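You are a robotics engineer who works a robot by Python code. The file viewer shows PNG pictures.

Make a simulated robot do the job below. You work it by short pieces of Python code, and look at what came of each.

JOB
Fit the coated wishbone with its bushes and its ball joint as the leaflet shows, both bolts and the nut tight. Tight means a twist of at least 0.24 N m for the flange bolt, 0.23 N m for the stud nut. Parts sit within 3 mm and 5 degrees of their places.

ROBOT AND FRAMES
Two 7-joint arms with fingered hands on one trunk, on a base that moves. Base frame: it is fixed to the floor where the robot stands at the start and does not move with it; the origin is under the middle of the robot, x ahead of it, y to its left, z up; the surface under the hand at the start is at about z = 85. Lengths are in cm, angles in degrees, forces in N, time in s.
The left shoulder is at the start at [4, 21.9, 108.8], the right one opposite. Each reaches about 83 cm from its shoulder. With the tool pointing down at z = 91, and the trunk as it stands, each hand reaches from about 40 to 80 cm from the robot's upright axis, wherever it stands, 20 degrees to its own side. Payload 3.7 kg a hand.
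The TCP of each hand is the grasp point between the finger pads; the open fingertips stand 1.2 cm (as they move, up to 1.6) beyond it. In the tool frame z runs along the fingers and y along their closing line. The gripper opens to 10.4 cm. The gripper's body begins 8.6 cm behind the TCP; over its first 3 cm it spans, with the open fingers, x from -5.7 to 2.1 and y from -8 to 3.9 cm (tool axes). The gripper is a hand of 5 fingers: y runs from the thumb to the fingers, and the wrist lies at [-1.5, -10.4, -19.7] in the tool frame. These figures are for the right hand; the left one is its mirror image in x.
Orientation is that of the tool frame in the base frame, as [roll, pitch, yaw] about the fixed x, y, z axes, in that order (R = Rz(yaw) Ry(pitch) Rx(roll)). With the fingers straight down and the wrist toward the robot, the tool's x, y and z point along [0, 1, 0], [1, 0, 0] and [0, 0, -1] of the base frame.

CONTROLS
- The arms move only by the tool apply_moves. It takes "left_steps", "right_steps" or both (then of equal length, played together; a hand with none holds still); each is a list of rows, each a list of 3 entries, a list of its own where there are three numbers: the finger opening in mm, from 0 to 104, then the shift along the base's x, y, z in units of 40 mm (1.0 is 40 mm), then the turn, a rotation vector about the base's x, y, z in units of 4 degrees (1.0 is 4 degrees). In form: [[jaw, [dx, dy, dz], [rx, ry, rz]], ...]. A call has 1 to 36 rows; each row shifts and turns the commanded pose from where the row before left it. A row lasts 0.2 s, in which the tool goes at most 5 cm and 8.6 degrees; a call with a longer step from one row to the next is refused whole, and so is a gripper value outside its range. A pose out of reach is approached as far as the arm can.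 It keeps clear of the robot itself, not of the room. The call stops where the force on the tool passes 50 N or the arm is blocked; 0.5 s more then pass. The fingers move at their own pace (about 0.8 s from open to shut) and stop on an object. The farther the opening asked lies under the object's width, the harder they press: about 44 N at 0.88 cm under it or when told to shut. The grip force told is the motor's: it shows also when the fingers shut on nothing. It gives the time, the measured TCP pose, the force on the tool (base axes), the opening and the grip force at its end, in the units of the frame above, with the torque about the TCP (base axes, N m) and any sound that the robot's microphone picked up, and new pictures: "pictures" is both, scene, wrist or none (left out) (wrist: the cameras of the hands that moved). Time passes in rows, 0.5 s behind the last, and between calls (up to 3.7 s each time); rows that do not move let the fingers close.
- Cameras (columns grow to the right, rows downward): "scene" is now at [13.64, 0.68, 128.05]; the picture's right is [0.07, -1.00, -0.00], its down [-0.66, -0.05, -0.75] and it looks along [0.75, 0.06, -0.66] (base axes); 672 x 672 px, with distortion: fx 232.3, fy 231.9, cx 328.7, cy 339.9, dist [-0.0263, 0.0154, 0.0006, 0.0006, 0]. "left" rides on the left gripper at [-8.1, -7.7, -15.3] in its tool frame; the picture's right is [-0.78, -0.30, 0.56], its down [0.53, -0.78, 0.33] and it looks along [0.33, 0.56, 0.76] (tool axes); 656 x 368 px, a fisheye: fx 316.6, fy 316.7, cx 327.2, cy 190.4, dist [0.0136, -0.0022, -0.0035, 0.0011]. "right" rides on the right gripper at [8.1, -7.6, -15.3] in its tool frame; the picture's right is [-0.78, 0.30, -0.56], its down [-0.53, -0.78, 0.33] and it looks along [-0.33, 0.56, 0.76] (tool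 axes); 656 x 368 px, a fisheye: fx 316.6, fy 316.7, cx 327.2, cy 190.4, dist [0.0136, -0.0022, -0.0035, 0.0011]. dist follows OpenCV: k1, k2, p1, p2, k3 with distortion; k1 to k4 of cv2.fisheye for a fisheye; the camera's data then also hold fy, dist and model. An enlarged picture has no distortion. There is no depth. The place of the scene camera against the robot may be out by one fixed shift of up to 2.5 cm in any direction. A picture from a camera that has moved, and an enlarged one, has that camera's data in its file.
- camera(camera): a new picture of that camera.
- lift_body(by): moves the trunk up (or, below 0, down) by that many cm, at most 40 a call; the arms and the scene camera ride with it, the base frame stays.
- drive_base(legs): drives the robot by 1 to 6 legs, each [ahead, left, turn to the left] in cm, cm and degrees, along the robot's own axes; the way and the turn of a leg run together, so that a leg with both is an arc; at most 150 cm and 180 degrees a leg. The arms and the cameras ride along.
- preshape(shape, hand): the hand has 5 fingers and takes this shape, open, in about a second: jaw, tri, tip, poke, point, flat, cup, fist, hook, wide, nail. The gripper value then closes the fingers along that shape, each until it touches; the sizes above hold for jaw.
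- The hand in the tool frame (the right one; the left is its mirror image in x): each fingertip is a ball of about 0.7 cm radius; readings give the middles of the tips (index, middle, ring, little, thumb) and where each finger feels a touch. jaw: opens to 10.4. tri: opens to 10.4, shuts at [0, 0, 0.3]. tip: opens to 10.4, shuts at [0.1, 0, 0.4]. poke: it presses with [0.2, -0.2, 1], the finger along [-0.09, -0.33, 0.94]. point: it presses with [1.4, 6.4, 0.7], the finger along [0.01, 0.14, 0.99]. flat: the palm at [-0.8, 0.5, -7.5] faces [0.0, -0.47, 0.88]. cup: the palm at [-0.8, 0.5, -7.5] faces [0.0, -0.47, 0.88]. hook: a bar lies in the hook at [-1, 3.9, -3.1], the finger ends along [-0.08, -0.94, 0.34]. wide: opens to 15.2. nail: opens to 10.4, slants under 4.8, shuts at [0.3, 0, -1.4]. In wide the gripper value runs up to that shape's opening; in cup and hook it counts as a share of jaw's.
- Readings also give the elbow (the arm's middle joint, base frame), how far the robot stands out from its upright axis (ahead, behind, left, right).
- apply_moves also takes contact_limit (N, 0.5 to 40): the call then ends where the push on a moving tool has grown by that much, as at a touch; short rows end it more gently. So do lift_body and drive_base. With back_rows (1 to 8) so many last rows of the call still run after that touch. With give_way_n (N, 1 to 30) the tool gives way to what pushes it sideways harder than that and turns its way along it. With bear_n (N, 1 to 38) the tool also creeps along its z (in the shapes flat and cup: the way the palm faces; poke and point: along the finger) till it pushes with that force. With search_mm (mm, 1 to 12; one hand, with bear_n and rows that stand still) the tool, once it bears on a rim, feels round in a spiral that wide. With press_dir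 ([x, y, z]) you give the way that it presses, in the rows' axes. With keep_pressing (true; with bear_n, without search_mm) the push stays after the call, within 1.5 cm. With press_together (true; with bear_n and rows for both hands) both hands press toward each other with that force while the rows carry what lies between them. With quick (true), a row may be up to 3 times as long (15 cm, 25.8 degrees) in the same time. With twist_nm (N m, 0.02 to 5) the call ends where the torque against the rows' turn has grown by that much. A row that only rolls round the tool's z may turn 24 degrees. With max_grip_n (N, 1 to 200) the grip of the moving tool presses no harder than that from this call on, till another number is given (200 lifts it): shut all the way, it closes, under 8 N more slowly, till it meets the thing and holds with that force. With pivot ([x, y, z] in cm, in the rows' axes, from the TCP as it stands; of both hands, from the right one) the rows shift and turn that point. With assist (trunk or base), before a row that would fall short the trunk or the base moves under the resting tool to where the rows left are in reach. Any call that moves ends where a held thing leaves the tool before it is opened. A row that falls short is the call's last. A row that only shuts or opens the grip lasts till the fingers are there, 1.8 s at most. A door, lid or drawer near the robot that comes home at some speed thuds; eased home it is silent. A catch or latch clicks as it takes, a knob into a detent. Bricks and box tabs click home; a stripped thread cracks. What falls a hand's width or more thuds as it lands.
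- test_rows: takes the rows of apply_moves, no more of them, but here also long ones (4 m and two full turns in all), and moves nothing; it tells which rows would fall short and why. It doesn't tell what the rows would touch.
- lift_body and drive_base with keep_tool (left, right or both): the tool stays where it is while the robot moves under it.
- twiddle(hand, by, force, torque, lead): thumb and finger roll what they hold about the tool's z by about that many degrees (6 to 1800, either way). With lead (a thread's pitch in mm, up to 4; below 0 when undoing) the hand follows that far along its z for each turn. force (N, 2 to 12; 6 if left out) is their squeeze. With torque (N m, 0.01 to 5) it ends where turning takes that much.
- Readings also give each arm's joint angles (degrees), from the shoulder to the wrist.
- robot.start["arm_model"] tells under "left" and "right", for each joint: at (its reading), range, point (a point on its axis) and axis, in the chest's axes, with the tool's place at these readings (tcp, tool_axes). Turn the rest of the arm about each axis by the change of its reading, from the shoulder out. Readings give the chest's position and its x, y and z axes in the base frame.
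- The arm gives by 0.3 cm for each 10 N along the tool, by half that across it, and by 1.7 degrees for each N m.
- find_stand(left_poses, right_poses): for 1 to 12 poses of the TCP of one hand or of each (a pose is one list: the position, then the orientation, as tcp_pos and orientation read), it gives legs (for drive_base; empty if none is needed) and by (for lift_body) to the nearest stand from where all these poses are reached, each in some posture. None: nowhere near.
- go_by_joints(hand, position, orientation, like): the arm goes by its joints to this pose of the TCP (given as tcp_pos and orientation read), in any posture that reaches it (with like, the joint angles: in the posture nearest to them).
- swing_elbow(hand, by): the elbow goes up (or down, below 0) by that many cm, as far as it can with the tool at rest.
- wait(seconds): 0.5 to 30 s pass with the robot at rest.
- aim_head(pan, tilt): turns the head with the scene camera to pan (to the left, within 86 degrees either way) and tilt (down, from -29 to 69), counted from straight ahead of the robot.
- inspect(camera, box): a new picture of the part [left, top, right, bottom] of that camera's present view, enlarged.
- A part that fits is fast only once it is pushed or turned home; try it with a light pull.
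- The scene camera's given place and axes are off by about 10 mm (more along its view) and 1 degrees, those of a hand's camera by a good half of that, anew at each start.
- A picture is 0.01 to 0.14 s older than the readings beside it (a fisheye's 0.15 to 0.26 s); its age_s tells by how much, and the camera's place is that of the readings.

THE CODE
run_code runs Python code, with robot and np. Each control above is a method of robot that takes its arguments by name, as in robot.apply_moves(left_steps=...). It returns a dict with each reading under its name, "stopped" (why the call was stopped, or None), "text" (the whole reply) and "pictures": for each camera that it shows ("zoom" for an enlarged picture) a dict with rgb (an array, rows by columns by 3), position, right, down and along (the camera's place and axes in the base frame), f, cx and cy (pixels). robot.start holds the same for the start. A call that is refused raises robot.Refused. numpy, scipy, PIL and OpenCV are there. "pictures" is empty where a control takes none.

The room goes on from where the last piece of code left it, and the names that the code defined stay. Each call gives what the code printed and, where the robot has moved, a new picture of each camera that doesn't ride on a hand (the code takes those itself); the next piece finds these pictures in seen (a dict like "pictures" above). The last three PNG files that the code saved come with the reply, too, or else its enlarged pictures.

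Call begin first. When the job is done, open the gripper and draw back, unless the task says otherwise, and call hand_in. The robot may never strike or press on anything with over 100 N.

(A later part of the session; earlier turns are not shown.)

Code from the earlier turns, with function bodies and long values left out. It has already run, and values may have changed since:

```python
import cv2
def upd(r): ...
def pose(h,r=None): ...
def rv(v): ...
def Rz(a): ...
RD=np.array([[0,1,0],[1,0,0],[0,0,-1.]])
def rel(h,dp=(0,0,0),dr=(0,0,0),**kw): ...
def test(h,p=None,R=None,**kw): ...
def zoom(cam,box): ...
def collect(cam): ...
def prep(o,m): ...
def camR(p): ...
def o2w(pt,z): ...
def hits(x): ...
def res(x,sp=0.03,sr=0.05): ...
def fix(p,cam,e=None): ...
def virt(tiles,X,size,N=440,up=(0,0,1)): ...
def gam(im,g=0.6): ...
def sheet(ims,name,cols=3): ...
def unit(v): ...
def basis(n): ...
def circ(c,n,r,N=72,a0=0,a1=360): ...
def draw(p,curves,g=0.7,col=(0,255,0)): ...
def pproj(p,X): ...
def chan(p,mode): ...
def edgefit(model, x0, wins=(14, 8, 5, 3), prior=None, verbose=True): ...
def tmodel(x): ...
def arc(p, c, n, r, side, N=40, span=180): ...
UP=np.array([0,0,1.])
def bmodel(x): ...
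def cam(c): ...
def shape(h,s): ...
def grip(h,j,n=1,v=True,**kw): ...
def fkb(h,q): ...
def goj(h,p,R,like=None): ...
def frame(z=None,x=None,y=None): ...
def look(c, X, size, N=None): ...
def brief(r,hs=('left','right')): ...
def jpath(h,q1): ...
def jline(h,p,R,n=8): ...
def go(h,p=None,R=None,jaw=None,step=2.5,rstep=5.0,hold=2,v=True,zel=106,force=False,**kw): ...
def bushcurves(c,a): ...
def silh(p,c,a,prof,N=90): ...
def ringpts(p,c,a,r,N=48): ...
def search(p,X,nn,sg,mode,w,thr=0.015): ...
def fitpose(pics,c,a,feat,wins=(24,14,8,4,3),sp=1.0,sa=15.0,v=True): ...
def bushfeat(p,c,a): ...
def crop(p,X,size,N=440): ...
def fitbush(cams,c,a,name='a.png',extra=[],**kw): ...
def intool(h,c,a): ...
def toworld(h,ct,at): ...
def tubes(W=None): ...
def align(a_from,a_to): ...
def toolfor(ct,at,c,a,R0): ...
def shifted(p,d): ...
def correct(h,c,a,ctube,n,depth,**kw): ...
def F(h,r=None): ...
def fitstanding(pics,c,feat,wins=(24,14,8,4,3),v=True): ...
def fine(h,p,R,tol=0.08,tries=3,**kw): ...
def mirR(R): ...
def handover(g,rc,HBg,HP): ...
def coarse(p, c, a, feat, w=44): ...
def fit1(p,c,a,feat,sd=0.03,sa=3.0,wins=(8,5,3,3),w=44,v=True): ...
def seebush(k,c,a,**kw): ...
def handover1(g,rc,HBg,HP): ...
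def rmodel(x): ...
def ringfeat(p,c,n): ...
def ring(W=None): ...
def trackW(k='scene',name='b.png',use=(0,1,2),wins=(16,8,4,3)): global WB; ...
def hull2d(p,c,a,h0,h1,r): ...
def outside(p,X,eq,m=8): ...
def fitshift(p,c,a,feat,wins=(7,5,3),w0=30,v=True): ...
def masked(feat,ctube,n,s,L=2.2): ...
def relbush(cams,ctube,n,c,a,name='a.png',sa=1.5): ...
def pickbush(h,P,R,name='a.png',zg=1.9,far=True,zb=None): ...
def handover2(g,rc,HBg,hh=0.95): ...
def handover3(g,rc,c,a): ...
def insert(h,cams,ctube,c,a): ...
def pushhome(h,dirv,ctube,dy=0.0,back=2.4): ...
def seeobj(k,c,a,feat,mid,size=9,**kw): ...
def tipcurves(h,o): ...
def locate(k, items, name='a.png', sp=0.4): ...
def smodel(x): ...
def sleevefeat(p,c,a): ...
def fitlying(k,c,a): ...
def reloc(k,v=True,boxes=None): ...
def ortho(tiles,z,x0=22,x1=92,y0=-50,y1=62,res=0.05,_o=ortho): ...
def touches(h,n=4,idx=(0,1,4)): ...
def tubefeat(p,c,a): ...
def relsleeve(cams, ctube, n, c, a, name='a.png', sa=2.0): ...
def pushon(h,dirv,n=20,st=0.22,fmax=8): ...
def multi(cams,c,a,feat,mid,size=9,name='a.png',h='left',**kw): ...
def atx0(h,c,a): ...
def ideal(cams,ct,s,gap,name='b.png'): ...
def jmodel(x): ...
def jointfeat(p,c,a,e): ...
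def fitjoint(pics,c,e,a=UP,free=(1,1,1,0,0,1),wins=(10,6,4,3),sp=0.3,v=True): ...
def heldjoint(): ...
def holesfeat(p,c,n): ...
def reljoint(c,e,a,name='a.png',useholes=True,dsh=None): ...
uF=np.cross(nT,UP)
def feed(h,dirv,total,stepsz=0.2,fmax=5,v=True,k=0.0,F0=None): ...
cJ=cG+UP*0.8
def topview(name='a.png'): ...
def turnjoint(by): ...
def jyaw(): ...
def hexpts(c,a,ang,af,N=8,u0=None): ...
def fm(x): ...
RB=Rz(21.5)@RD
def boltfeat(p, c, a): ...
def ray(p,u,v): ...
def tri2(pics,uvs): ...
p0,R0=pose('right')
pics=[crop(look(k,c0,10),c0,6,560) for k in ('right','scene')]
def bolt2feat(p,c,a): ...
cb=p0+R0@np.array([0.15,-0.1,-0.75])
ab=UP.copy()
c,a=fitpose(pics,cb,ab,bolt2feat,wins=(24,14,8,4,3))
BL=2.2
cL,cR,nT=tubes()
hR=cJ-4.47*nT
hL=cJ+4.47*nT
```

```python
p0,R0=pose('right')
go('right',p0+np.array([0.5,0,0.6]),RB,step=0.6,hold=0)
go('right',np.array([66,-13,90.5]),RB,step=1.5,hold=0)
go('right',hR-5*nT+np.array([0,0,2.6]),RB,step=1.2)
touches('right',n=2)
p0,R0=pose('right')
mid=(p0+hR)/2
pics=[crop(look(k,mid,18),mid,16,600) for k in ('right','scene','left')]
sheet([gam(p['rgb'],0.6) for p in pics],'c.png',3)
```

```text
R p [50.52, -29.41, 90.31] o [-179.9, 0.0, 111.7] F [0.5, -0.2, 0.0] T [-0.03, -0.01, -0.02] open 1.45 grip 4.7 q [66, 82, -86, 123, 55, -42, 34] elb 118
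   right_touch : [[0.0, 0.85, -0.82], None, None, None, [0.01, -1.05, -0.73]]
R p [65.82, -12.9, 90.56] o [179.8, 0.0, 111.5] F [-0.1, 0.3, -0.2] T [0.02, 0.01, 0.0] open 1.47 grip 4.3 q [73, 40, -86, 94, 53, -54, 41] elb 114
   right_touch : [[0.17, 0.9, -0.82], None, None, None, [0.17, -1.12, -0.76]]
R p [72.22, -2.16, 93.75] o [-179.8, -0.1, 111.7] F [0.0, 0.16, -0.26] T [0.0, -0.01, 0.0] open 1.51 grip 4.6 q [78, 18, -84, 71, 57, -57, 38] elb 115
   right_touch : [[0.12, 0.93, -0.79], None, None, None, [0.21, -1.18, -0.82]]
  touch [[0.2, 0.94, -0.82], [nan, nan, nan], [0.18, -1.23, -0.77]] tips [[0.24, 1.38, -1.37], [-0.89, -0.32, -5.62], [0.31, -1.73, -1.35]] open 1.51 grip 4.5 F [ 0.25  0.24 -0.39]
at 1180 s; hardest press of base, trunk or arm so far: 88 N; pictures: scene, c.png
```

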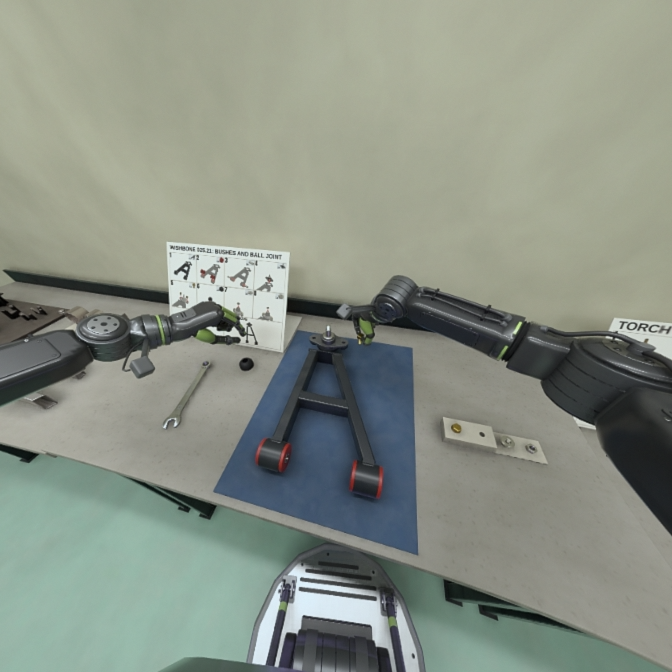

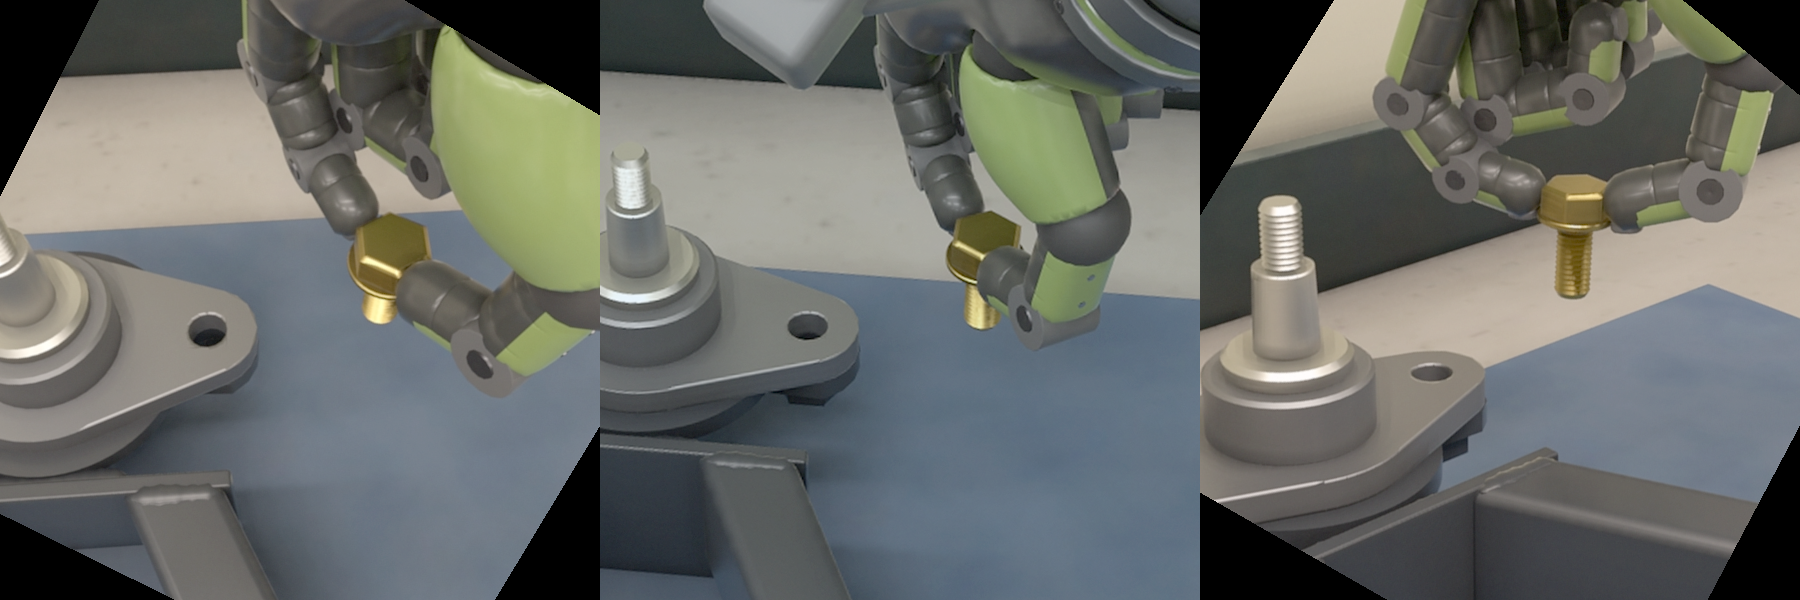

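```python
go('right',hR+np.array([0,0,2.4])-RB@np.array([0.15,-0.12,0]),RB,step=1.0)
def jf(p,c,a): return jointfeat(p,c,a,nT)
def relbolt(h,hole,cams=('right','scene','left'),name='a.png',ct=(0.15,-0.12,-0.7),feat=None,c0=None):
    p0,R0=pose(h); mid=(hole+cJ)/2+np.array([0,0,1.8]); feat=feat or bolt2feat
    ps=[]
    for k in cams:
        q=crop(look(k,mid,14),mid,12,720); q=fitshift(q,cJ,UP,jf,w0=24,v=False); ps.append(q)
    c=p0+R0@np.array(ct) if c0 is None else np.array(c0,float)
    c,a=fitpose(ps,c,UP,feat,wins=(22,14,8,4,3),v=True)
    tip=c-a*BL
    print('  tip-hole fwd %.2f left %.2f up %.2f | head fwd %.2f left %.2f up %.2f | tilt fwd %.1f left %.1f'%((tip-hole)@uF,(tip-hole)@nT,(tip-hole)[2],(c-hole)@uF,(c-hole)@nT,(c-hole)[2],np.degrees(a@uF),np.degrees(a@nT)),'in tool',R0.T@(c-p0))
    if name: sheet([cv2.resize(draw(q,[f[0] for f in feat(q,c,a)+jf(q,cJ,UP) if len(f[0])],g=0.6),(600,600),interpolation=cv2.INTER_AREA) for q in ps],name,3)
    return c,a,tip
cb,ab,tp=relbolt('right',hR)
```

```text
R p [73.15, 2.52, 93.77] o [-179.9, 0.0, 111.7] F [0.59, -0.07, -0.43] T [-0.02, 0.0, 0.03] open 1.52 grip 4.5 q [80, 10, -85, 62, 58, -57, 38] elb 115
   right_touch : [[0.2, 0.87, -0.83], None, None, None, [0.15, -1.1, -0.76]]
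  fit n 227 med px 0.95 c [72.9   2.78 94.47] a [-0.001, -0.062, 0.998]
  tip-hole fwd -0.06 left 0.14 up 1.06 | head fwd -0.04 left 0.00 up 3.26 | tilt fwd 0.5 left -3.5 in tool [ 0.34 -0.14 -0.7 ]
at 1182 s; hardest press of base, trunk or arm so far: 88 N; pictures: scene, a.png
```

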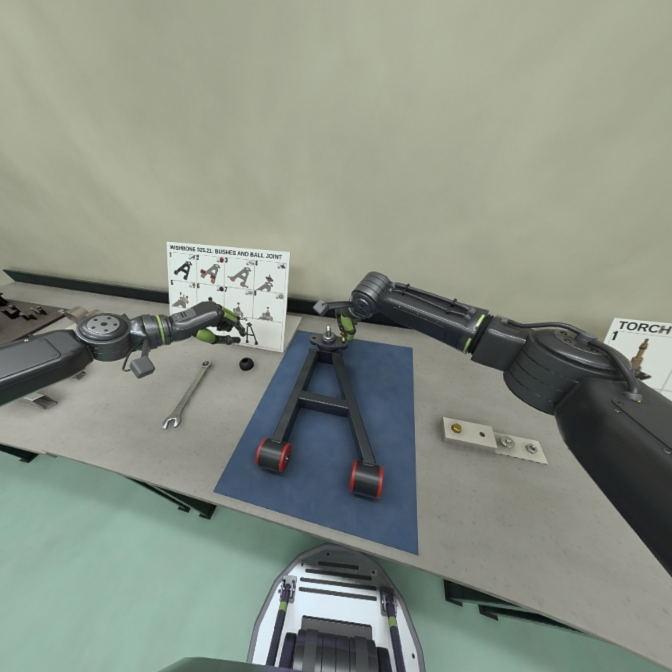

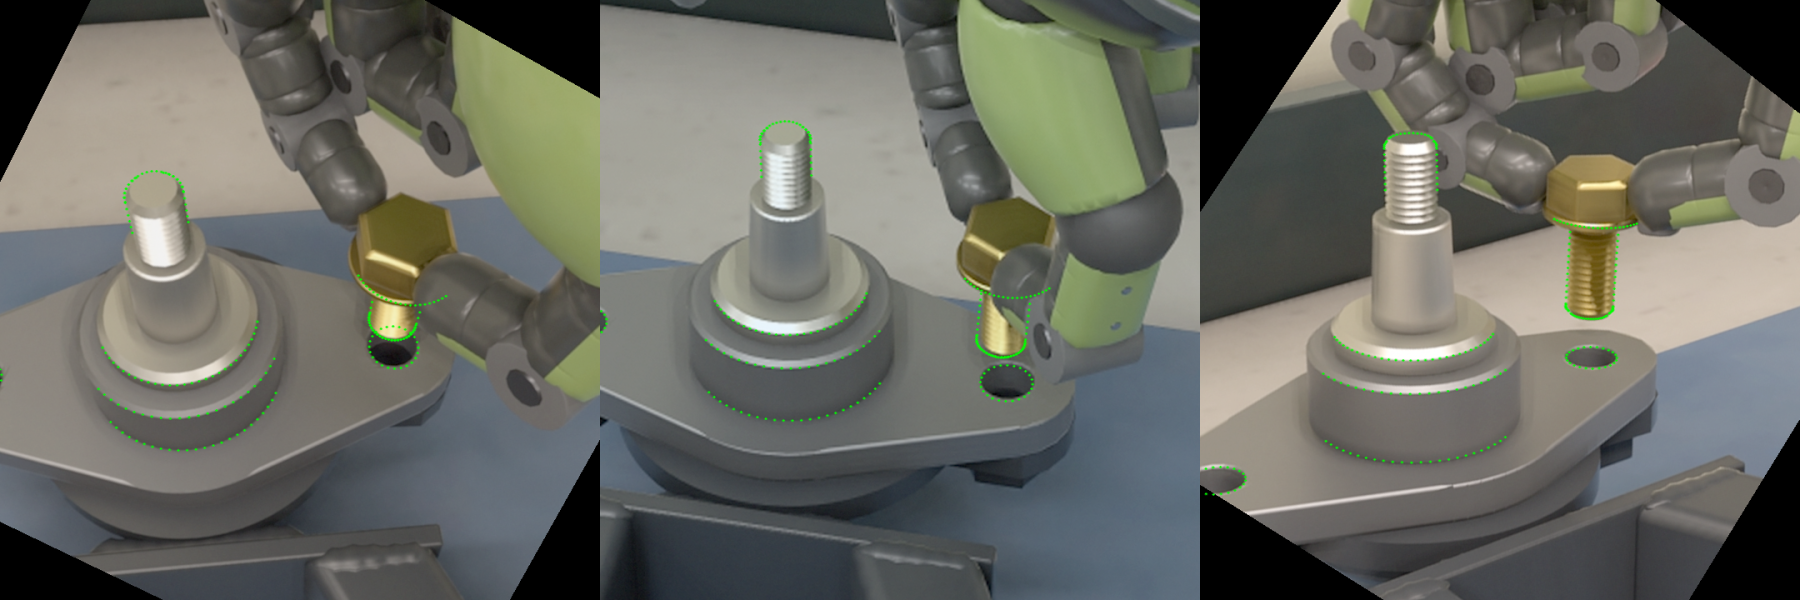

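```python
def correct(h,tip,a,target,gain=1.0,**kw):
    p0,R0=pose(h); w=np.cross(a,UP); Rc=rv(np.degrees(w)*gain)
    return go(h,target+Rc@(p0-tip),Rc@R0,**kw)
print(rv(np.array([0,0,10.])))
correct('right',tp,ab,hR+np.array([0,0,0.3]),gain=0.85,step=0.4,rstep=1.5)
cb,ab,tp=relbolt('right',hR)
```

```text
[[ 0.98 -0.17  0.  ]
 [ 0.17  0.98  0.  ]
 [ 0.    0.    1.  ]]
R p [73.45, 2.46, 92.9] o [-178.7, 2.8, 111.2] F [-0.11, 0.08, -0.17] T [-0.01, -0.02, 0.01] open 1.52 grip 4.8 q [80, 8, -86, 59, 57, -58, 38] elb 115
   right_touch : [[0.23, 0.94, -0.73], None, None, None, [0.08, -1.09, -0.75]]
  fit n 214 med px 0.70 c [73.1   2.7  93.74] a [0.038, -0.019, 0.999]
  tip-hole fwd 0.09 left -0.01 up 0.32 | head fwd 0.18 left -0.04 up 2.52 | tilt fwd 2.3 left -0.8 in tool [ 0.31 -0.26 -0.85]
at 1183 s; hardest press of base, trunk or arm so far: 88 N; pictures: scene, a.png
```

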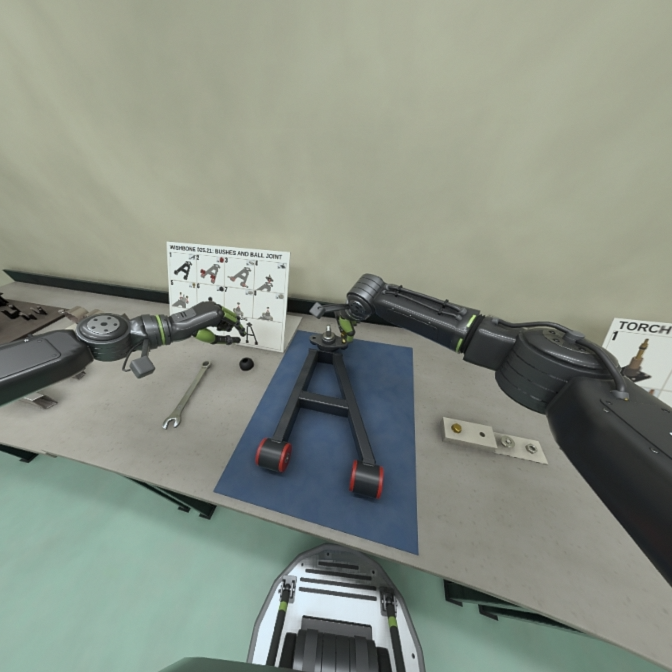

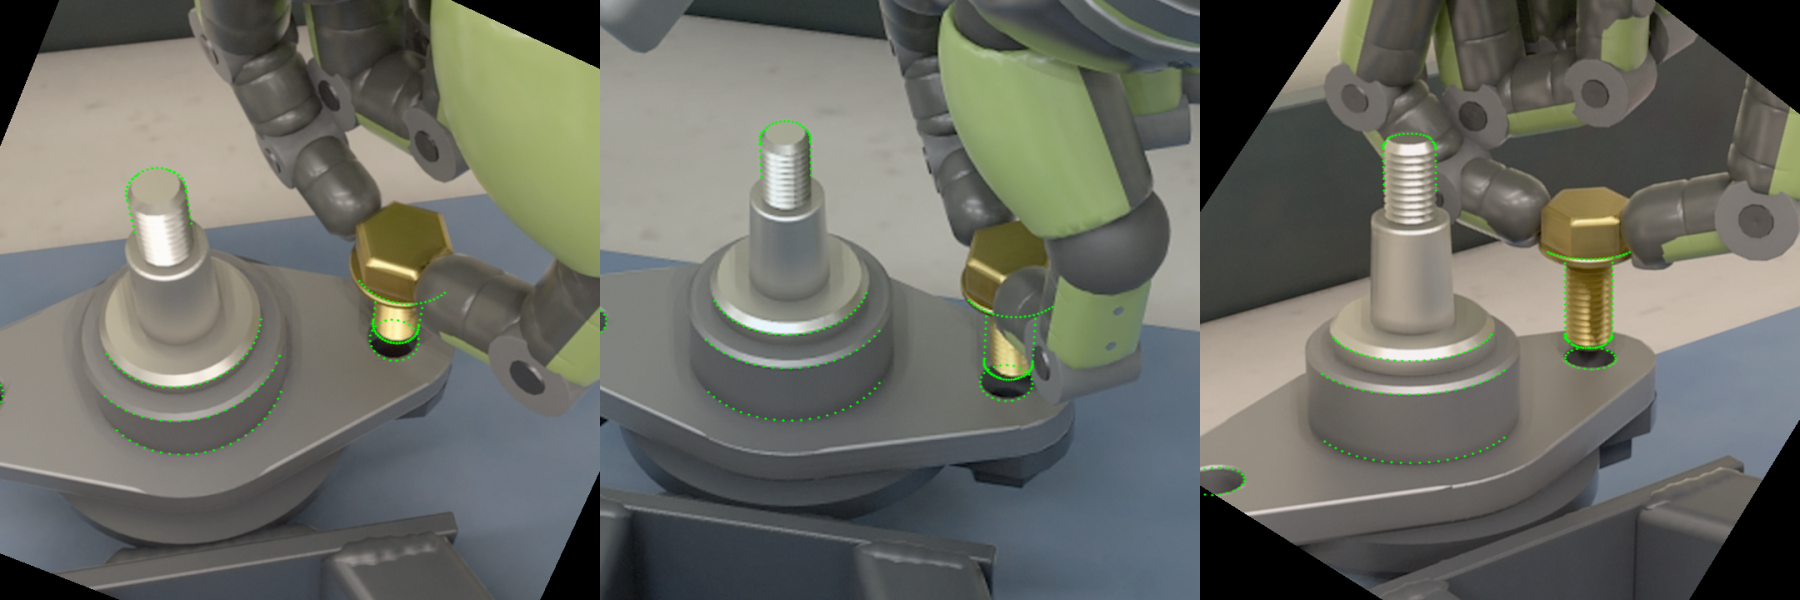

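```python
correct('right',tp,ab,hR+np.array([0,0,0.1]),gain=0.6,step=0.3,rstep=1.0)
cb,ab,tp=relbolt('right',hR,name=None)
off=(hR-tp)*np.array([1,1,0])
if np.linalg.norm(off)<0.13:
    feed('right',-UP,0.8,stepsz=0.2,fmax=1.5)
cb,ab,tp=relbolt('right',hR)
```

```text
R p [73.36, 2.47, 92.71] o [-179.8, 3.6, 111.2] F [0.02, -0.01, -0.55] T [0.0, 0.05, -0.01] open 1.56 grip 4.2 q [79, 8, -87, 61, 54, -58, 40] elb 115
   right_touch : [[-0.1, 0.88, -0.81], None, None, None, [0.06, -1.13, -0.82]]
  fit n 212 med px 0.65 c [72.97  2.56 93.54] a [0.032, 0.004, 0.999]
  tip-hole fwd 0.00 left -0.23 up 0.12 | head fwd 0.07 left -0.21 up 2.32 | tilt fwd 1.8 left 0.5 in tool [ 0.17 -0.33 -0.84]
  fit n 215 med px 0.57 c [72.97  2.57 93.55] a [0.032, 0.008, 0.999]
  tip-hole fwd 0.00 left -0.22 up 0.13 | head fwd 0.07 left -0.20 up 2.33 | tilt fwd 1.7 left 0.7 in tool [ 0.18 -0.33 -0.85]
at 1185 s; hardest press of base, trunk or arm so far: 88 N; pictures: scene, a.png
```

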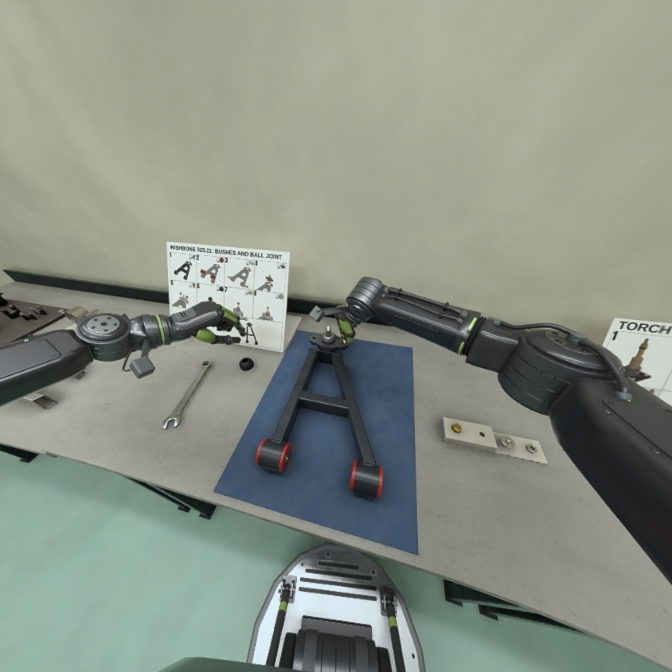

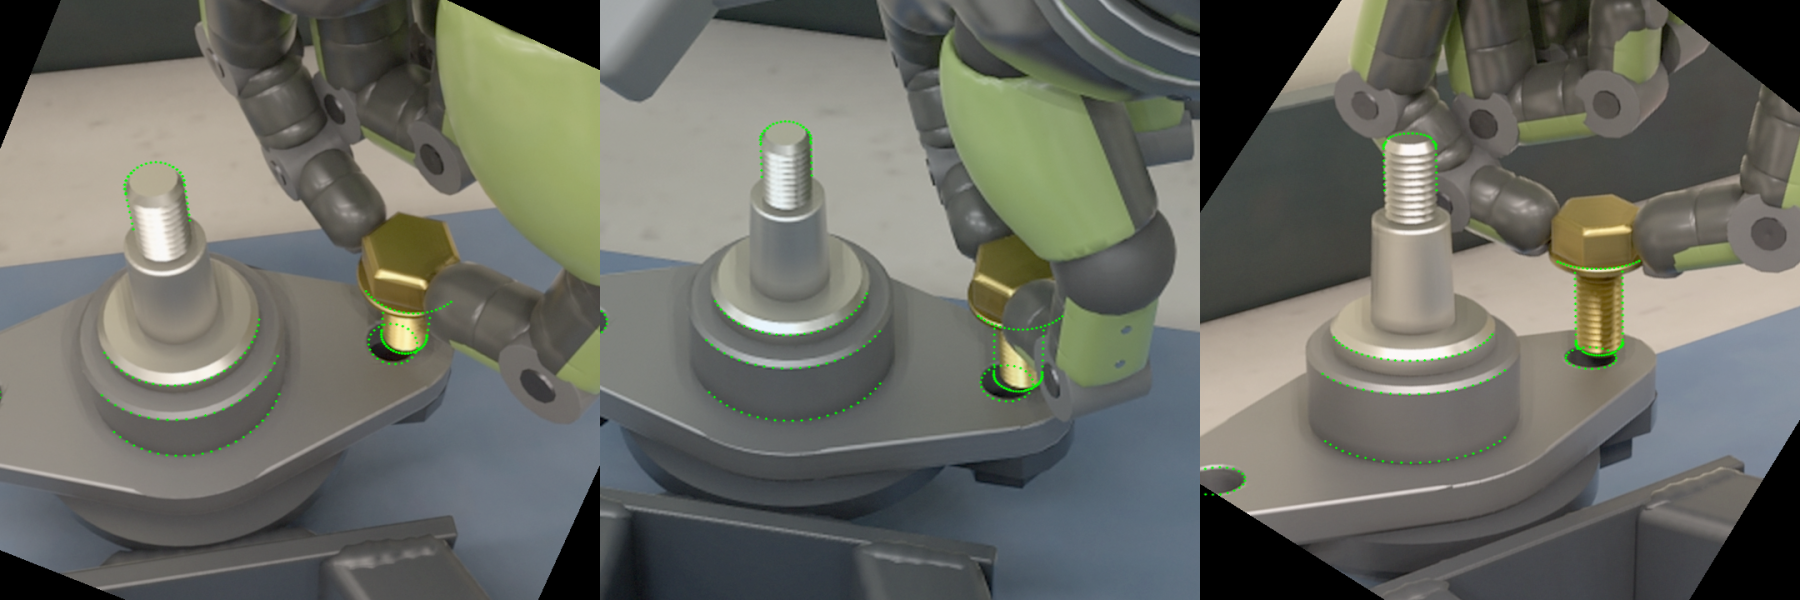

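```python
for it in range(4):
    off=(hR-tp)*np.array([1,1,0])
    if np.linalg.norm(off)<0.09: break
    rel('right',off*0.8+np.array([0,0,0.12-(tp-hR)[2]])*0.7,hold=2,v=False)
    cb,ab,tp=relbolt('right',hR,name=None)
off=(hR-tp)*np.array([1,1,0])
if np.linalg.norm(off)<0.12:
    feed('right',-UP,0.6,stepsz=0.2,fmax=1.5)
cb,ab,tp=relbolt('right',hR)
```

```text
fit n 224 med px 0.77 c [73.03  2.77 93.57] a [0.034, -0.006, 0.999]
  tip-hole fwd 0.02 left 0.02 up 0.15 | head fwd 0.10 left 0.02 up 2.35 | tilt fwd 2.0 left -0.1 in tool [ 0.13 -0.15 -0.94]
 0.06:0.4(-0.0,0.2) 0.37:0.4(-0.1,-0.0) 0.40:0.1(0.2,-0.1)
  fit n 197 med px 1.01 c [73.04  2.89 93.15] a [-0.001, 0.036, 0.999]
  tip-hole fwd 0.10 left 0.05 up -0.27 | head fwd 0.09 left 0.13 up 1.93 | tilt fwd -0.3 left 2.0 in tool [ 0.07 -0.18 -0.91]
at 1189 s; hardest press of base, trunk or arm so far: 88 N; pictures: scene, a.png
```

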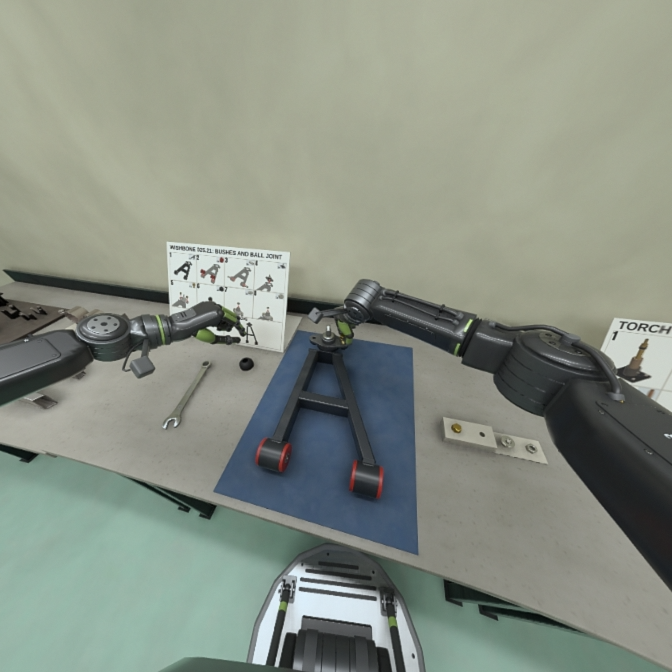

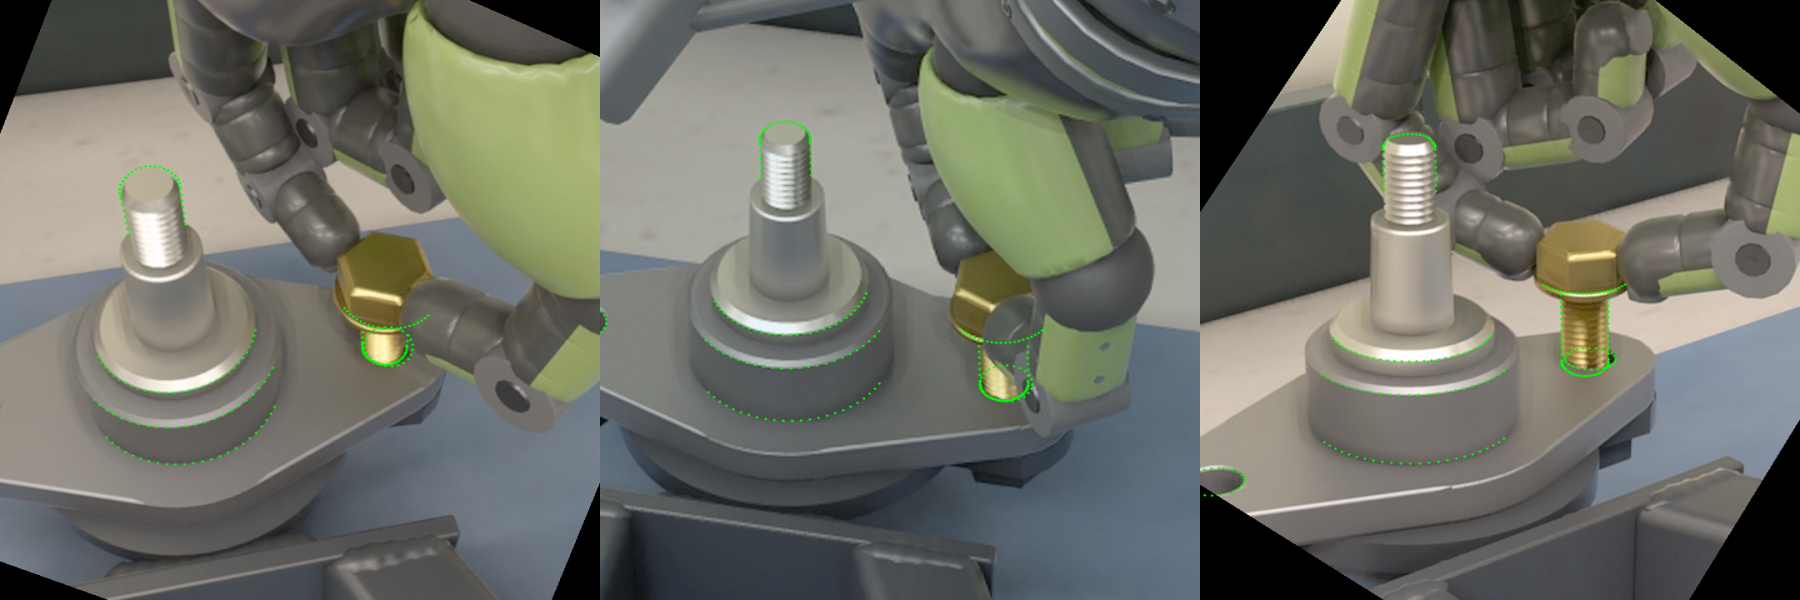

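```python
rel('right',-0.07*uF-0.09*nT+np.array([0,0,-0.15]),hold=2)
feed('right',-UP,0.6,stepsz=0.2,fmax=1.5)
def boltin(p,c,a):
    f=bolt2feat(p,c,a); X,nn,sg,m=f[1]; k=X[:,2]>cJ[2]+0.35
    return [f[0],(X[k],nn[k],sg,m)]
cb,ab,tp=relbolt('right',hR,feat=boltin)
touches('right',n=1)
```

```text
R p [73.2, 2.73, 92.05] o [-179.8, 3.6, 111.2] F [0.1, -0.06, -0.38] T [0.01, 0.0, 0.03] open 1.58 grip 5.0 q [79, 8, -87, 61, 54, -57, 40] elb 115
   right_touch : [[-0.14, 0.9, -0.81], None, None, None, [0.01, -1.13, -0.77]]
 0.36:0.4(0.1,0.1) 0.43:0.5(-0.1,0.0) 0.53:0.4(0.0,-0.1)
  fit n 57 med px 0.70 c [72.89  2.93 91.97] a [0.291, -0.246, 0.925]
  tip-hole fwd -0.78 left 0.59 up -1.28 | head fwd -0.06 left 0.15 up 0.75 | tilt fwd 18.6 left -11.5 in tool [ 0.3  -0.24 -0.47]
  touch [[-0.07, 0.87, -0.75], [nan, nan, nan], [0.15, -1.09, -0.83]] tips [[0.24, 1.38, -1.37], [-0.89, -0.32, -5.62], [0.23, -1.65, -1.48]] open 1.54 grip 4.6 F [-0.12 -0.39  0.08]
at 1193 s; hardest press of base, trunk or arm so far: 88 N; pictures: scene, a.png
```

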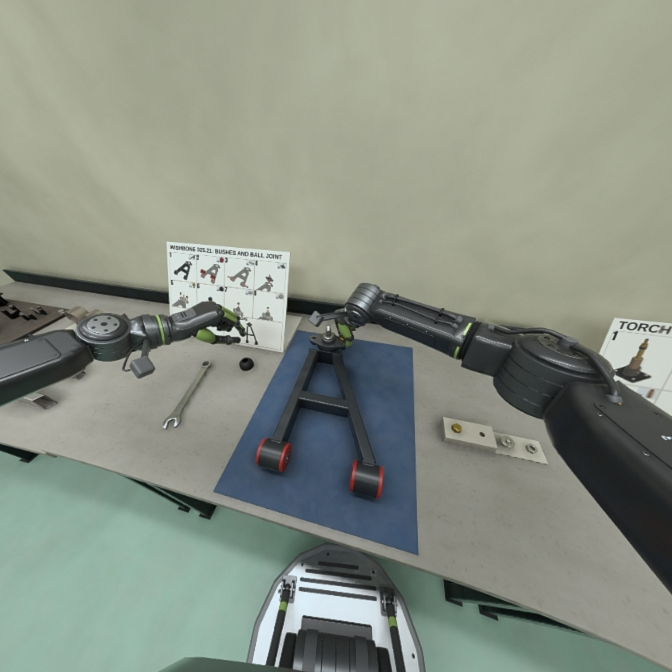

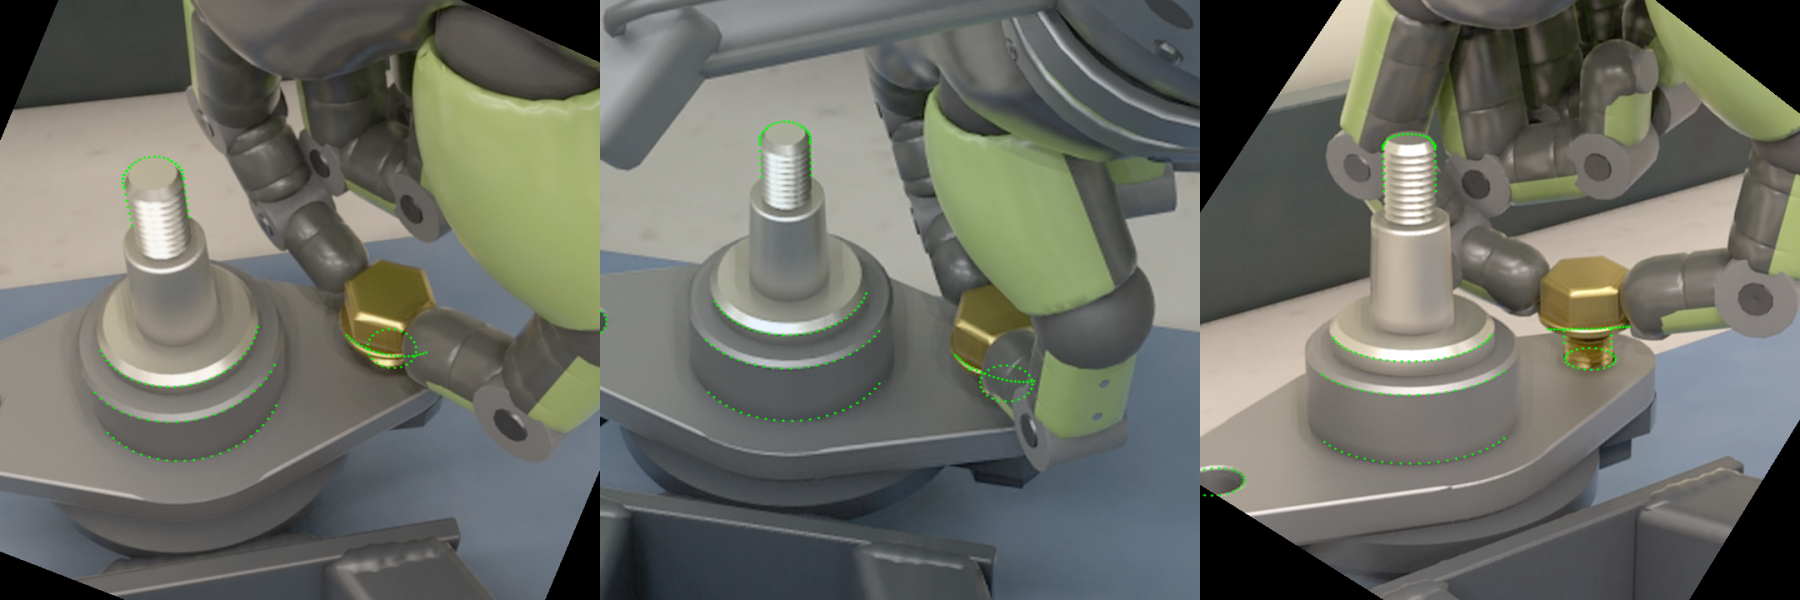

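```python
rel('right',-0.05*nT+np.array([0,0,-0.1]),hold=1)
feed('right',-UP,0.75,stepsz=0.15,fmax=1.8)
touches('right',n=1)
def see3(X,size=6,cams=('right','scene','left'),name='a.png',N=600,g=0.6):
    pics=[crop(look(k,X,size+2),X,size,N) for k in cams]
    sheet([gam(p['rgb'],g) for p in pics],name,len(cams)); return pics
pics=see3(hR+np.array([0,0,0.3]),7)
```

```text
R p [73.17, 2.62, 91.24] o [-179.8, 3.6, 111.2] F [1.0, -0.3, -0.9] T [-0.02, -0.02, 0.0] open 1.54 grip 4.6 q [78, 8, -87, 60, 53, -57, 40] elb 114
   right_touch : [[-0.17, 0.91, -0.82], None, None, None, [-0.01, -1.0, -0.78]]
 -0.01:-0.9(-2.3,0.3)
  touch [[-0.04, 1.06, -0.68], [nan, nan, nan], [-0.02, -1.13, -0.85]] tips [[0.36, 1.39, -1.28], [-0.91, -0.19, -5.78], [0.24, -1.58, -1.39]] open 1.47 grip 10.6 F [2.77 0.16 1.01]
at 1195 s; hardest press of base, trunk or arm so far: 88 N; pictures: scene, a.png
```

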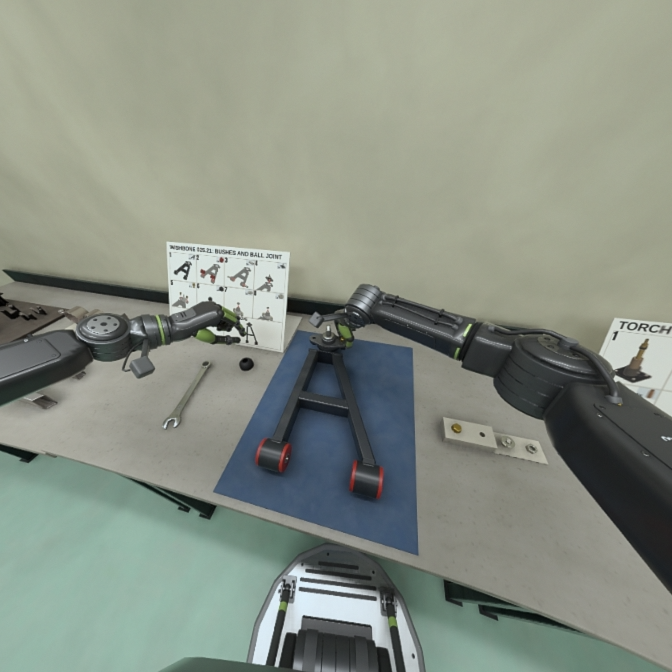

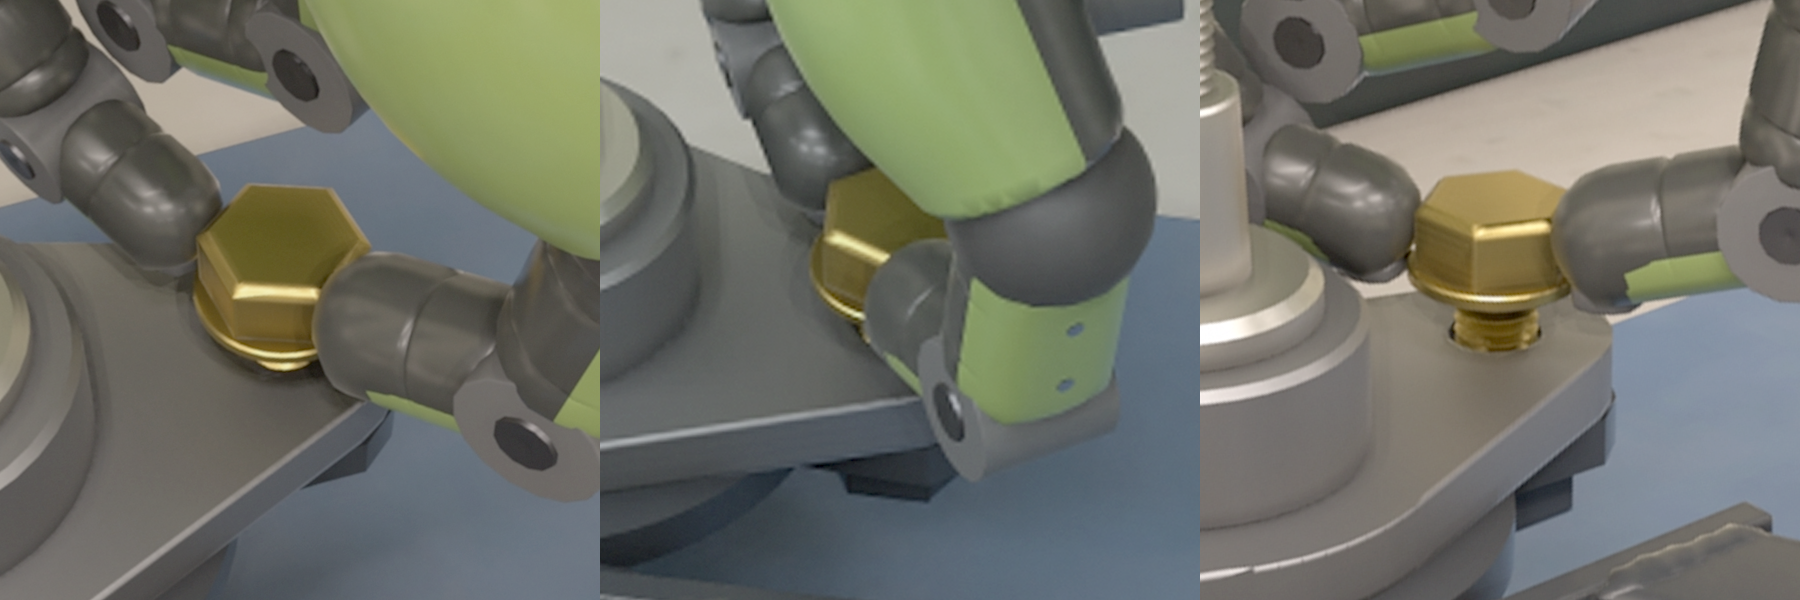

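```python
grip('right',27)
p0,R0=pose('right')
RB2=Rz(5)@RD
cH=hR+np.array([0,0,0.75])
go('right',cH-RB2@np.array([0.22,0,0])+np.array([0,0,-0.4]),RB2,step=0.5,rstep=4)
def headfit(hole,cams=('right','scene','left'),h0=0.7,name='a.png'):
    mid=(hole+cJ)/2+np.array([0,0,1.8]); ps=[]
    for k in cams:
        full=cam(k)
        q=crop(look(k,mid,14,full),mid,12,720); q2=fitshift(q,cJ,UP,jf,w0=24,v=False); d=q2['position']-q['position']
        ps.append(shifted(crop(look(k,hole+[0,0,h0]-d,7,full),hole+[0,0,h0]-d,5,560),d))
    def ft(p,c,a): return bolt2feat(p,c,a)[:1]
    c,a=fitpose(ps,hole+[0,0,h0],UP,ft,wins=(14,8,4,3),sa=0.3,sp=0.1,v=False)
    print('  head fwd %.2f left %.2f up %.2f'%((c-hole)@uF,(c-hole)@nT,(c-hole)[2]))
    if name: sheet([draw(q,[f[0] for f in ft(q,c,a)]+[ringpts(q,hole,UP,0.53,24)[0]],g=0.6) for q in ps],name,3)
    return c,ps
c,ps=headfit(hR)
```

```text
R p [72.99, 2.58, 91.07] o [-179.8, 3.6, 111.2] F [1.09, 0.03, 0.37] T [-0.04, -0.03, -0.01] open 2.74 grip 0.0 q [78, 8, -87, 60, 53, -57, 40] elb 114
   tips [[0.26, 2.13, -1.29], [-0.92, -0.4, -4.69], [-2.53, -0.61, -5.8], [-3.71, -0.72, -6.52], [0.27, -2.17, -1.43]]
R p [73.12, 2.45, 91.77] o [180.0, 0.4, 95.2] F [-0.22, -0.28, 0.25] T [0.01, 0.0, -0.02] open 2.74 grip 0.2 q [78, 6, -87, 61, 47, -64, 59] elb 114
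  head fwd 0.08 left 0.03 up 0.76
at 1198 s; hardest press of base, trunk or arm so far: 88 N; pictures: scene, a.png
```

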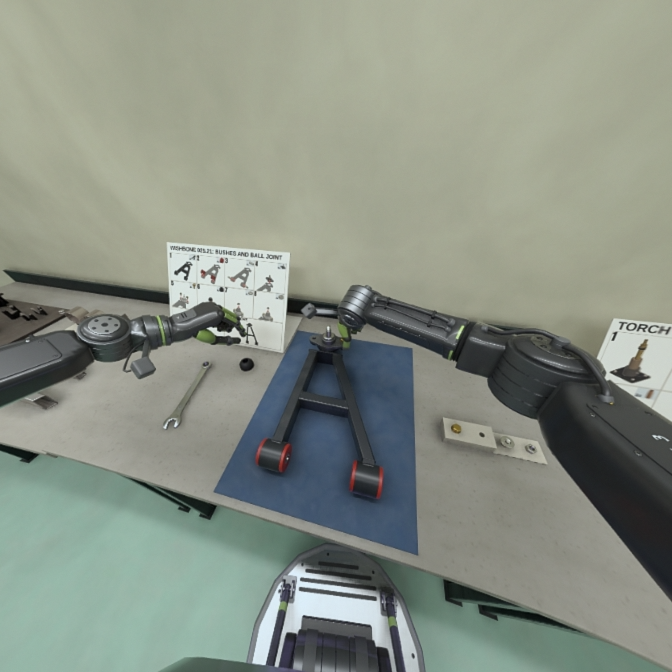

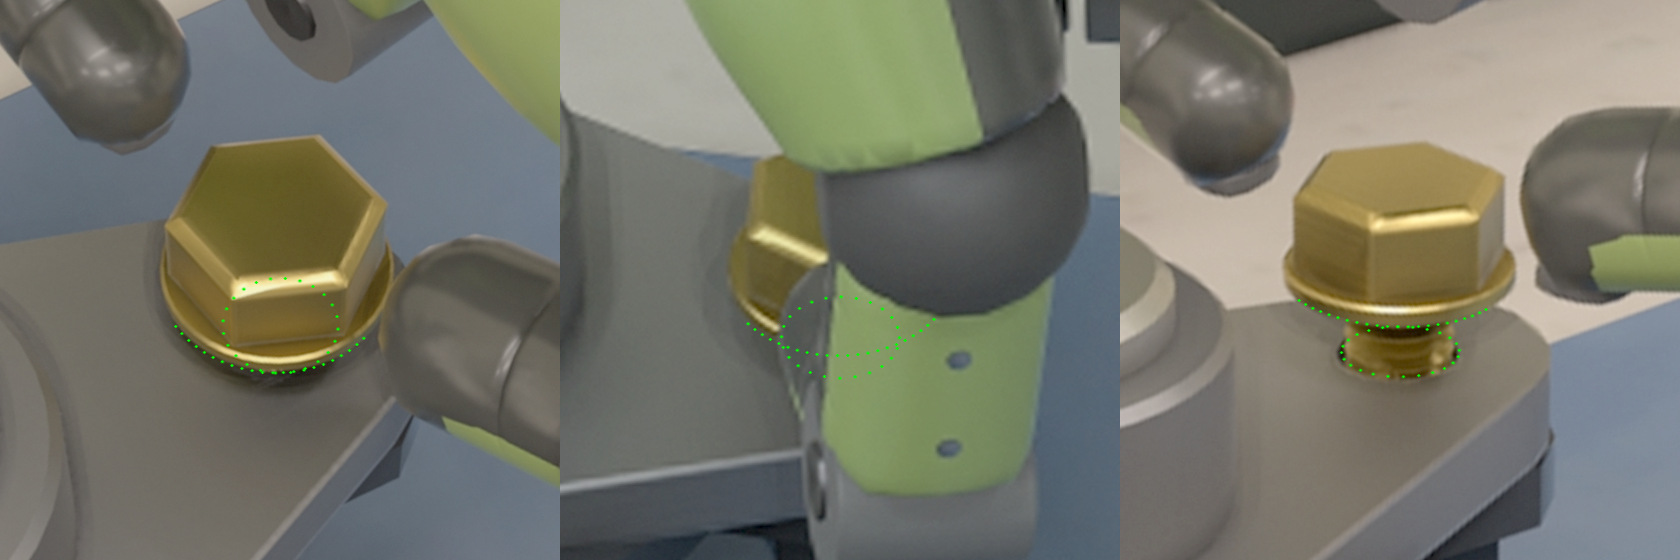

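```python
rel('right',(-0.05,0,-0.5),hold=2)
grip('right',5,max_grip_n=5)
touches('right',n=3)
pics=see3(hR+np.array([0,0,0.8]),6,cams=('right','left'))
```

```text
R p [73.18, 2.42, 91.16] o [180.0, 0.4, 95.2] F [0.29, 0.24, -0.24] T [0.01, -0.02, 0.0] open 2.74 grip 0.1 q [77, 6, -88, 60, 47, -63, 59] elb 114
R p [73.34, 2.48, 91.15] o [180.0, 0.4, 95.2] F [0.95, 0.2, 0.01] T [-0.02, 0.04, 0.0] open 1.6 grip 4.7 q [77, 6, -88, 60, 47, -63, 59] elb 114
   right_touch : [[0.27, 0.95, -0.85], None, None, None, [0.37, -1.18, -1.52]]
   tips [[0.3, 1.43, -1.2], [-0.92, -0.39, -5.21], [-2.47, -0.68, -6.05], [-3.64, -0.76, -6.6], [0.31, -1.72, -1.54]]
  touch [[0.2, 1.01, -0.8], [nan, nan, nan], [0.3, -1.12, -1.2]] tips [[0.3, 1.43, -1.2], [-0.93, -0.31, -5.58], [0.31, -1.72, -1.54]] open 1.5 grip 5.6 F [2.49 0.19 1.09]
at 1202 s; hardest press of base, trunk or arm so far: 88 N; pictures: scene, a.png
```

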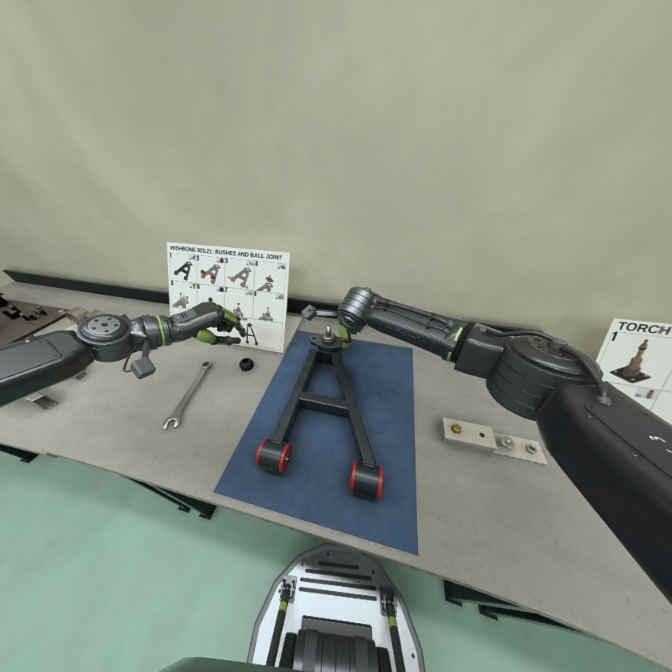

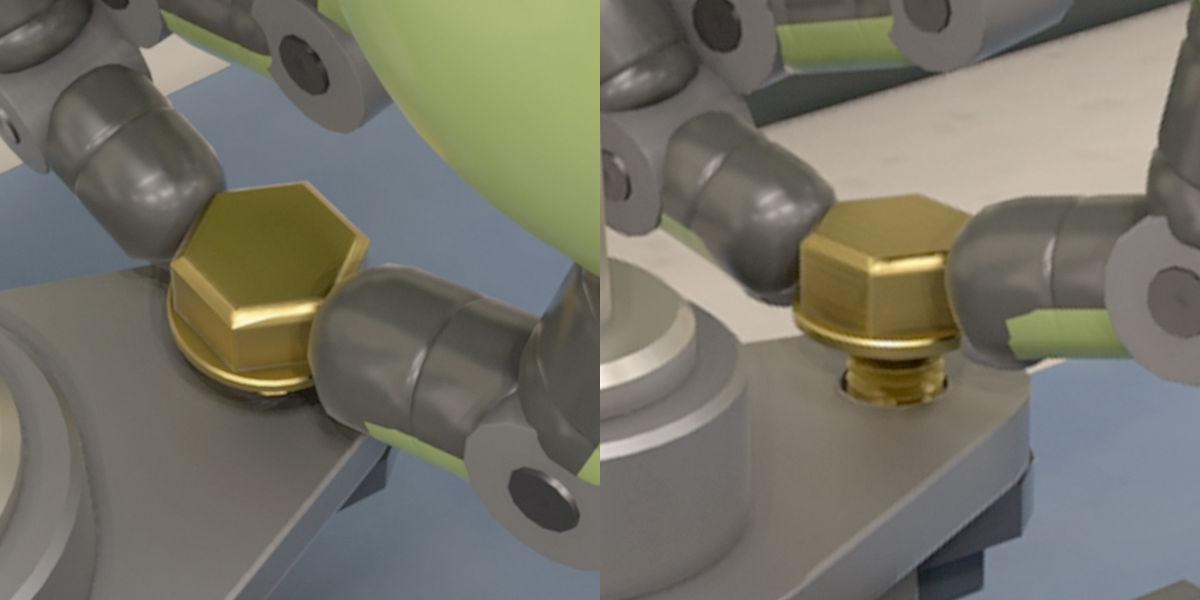

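```python
rel('right',(0.06,0,0),hold=1)
r=robot.twiddle(hand='right',by=180,force=5,lead=1.5,torque=0.1); upd(r)
print('\n'.join(l for l in r['text'].split('\n') if not l.startswith('left_')))
c,ps=headfit(hR,cams=('right','left'))
```

```text
R p [73.24, 2.44, 91.2] o [180.0, 0.4, 95.2] F [1.8, 0.0, 1.9] T [0.0, 0.0, 0.0] open 1.5 grip 4.9 q [77, 6, -87, 60, 47, -63, 59] elb 114
   right_touch : [[0.23, 1.04, -0.76], None, None, None, [0.32, -1.11, -1.23]]
time_s: 1216.7
right_tcp_pos: [73.16, 2.56, 91.06]
right_orientation: [180.0, 0.4, 95.2]
right_ft_force: [0.3, -0.2, -0.4]
right_ft_torque: [0.01, 0.01, 0.0]
right_opening: 2.25
right_grip_force: 0.1
right_shape: nail
right_fingertips: [[0.78, 1.89, -1.32], [-0.89, -0.32, -4.91], [-2.5, -0.6, -5.75], [-3.75, -0.73, -6.31], [-0.15, -1.94, -1.57]]
right_joint angles: [77.3, 5.8, -87.5, 60.1, 46.9, -62.7, 58.8]
right_elbow: [44.35, -23.01, 113.93]
trunk travel left (down, up): [-44.6, 2.6]
robot x, y, heading: [9.15, -0.1, 0.4]
stands out: [70.1, 30.9, 58.9, 29.6]
chest position: [9.46, 0.23, 120.91]
chest axes: [[1.0, 0.008, -0.0028], [-0.008, 1.0, -0.0019], [0.0027, 0.0019, 1.0]]
head pan, tilt: [4.2, 41.0]
hardest press of base, trunk or arm so far: 88 N
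stops so far: 1
fingers rolled: 180.0
strokes: 7
  head fwd 0.10 left -0.02 up 0.75
at 1217 s; hardest press of base, trunk or arm so far: 88 N; pictures: scene, a.png
```

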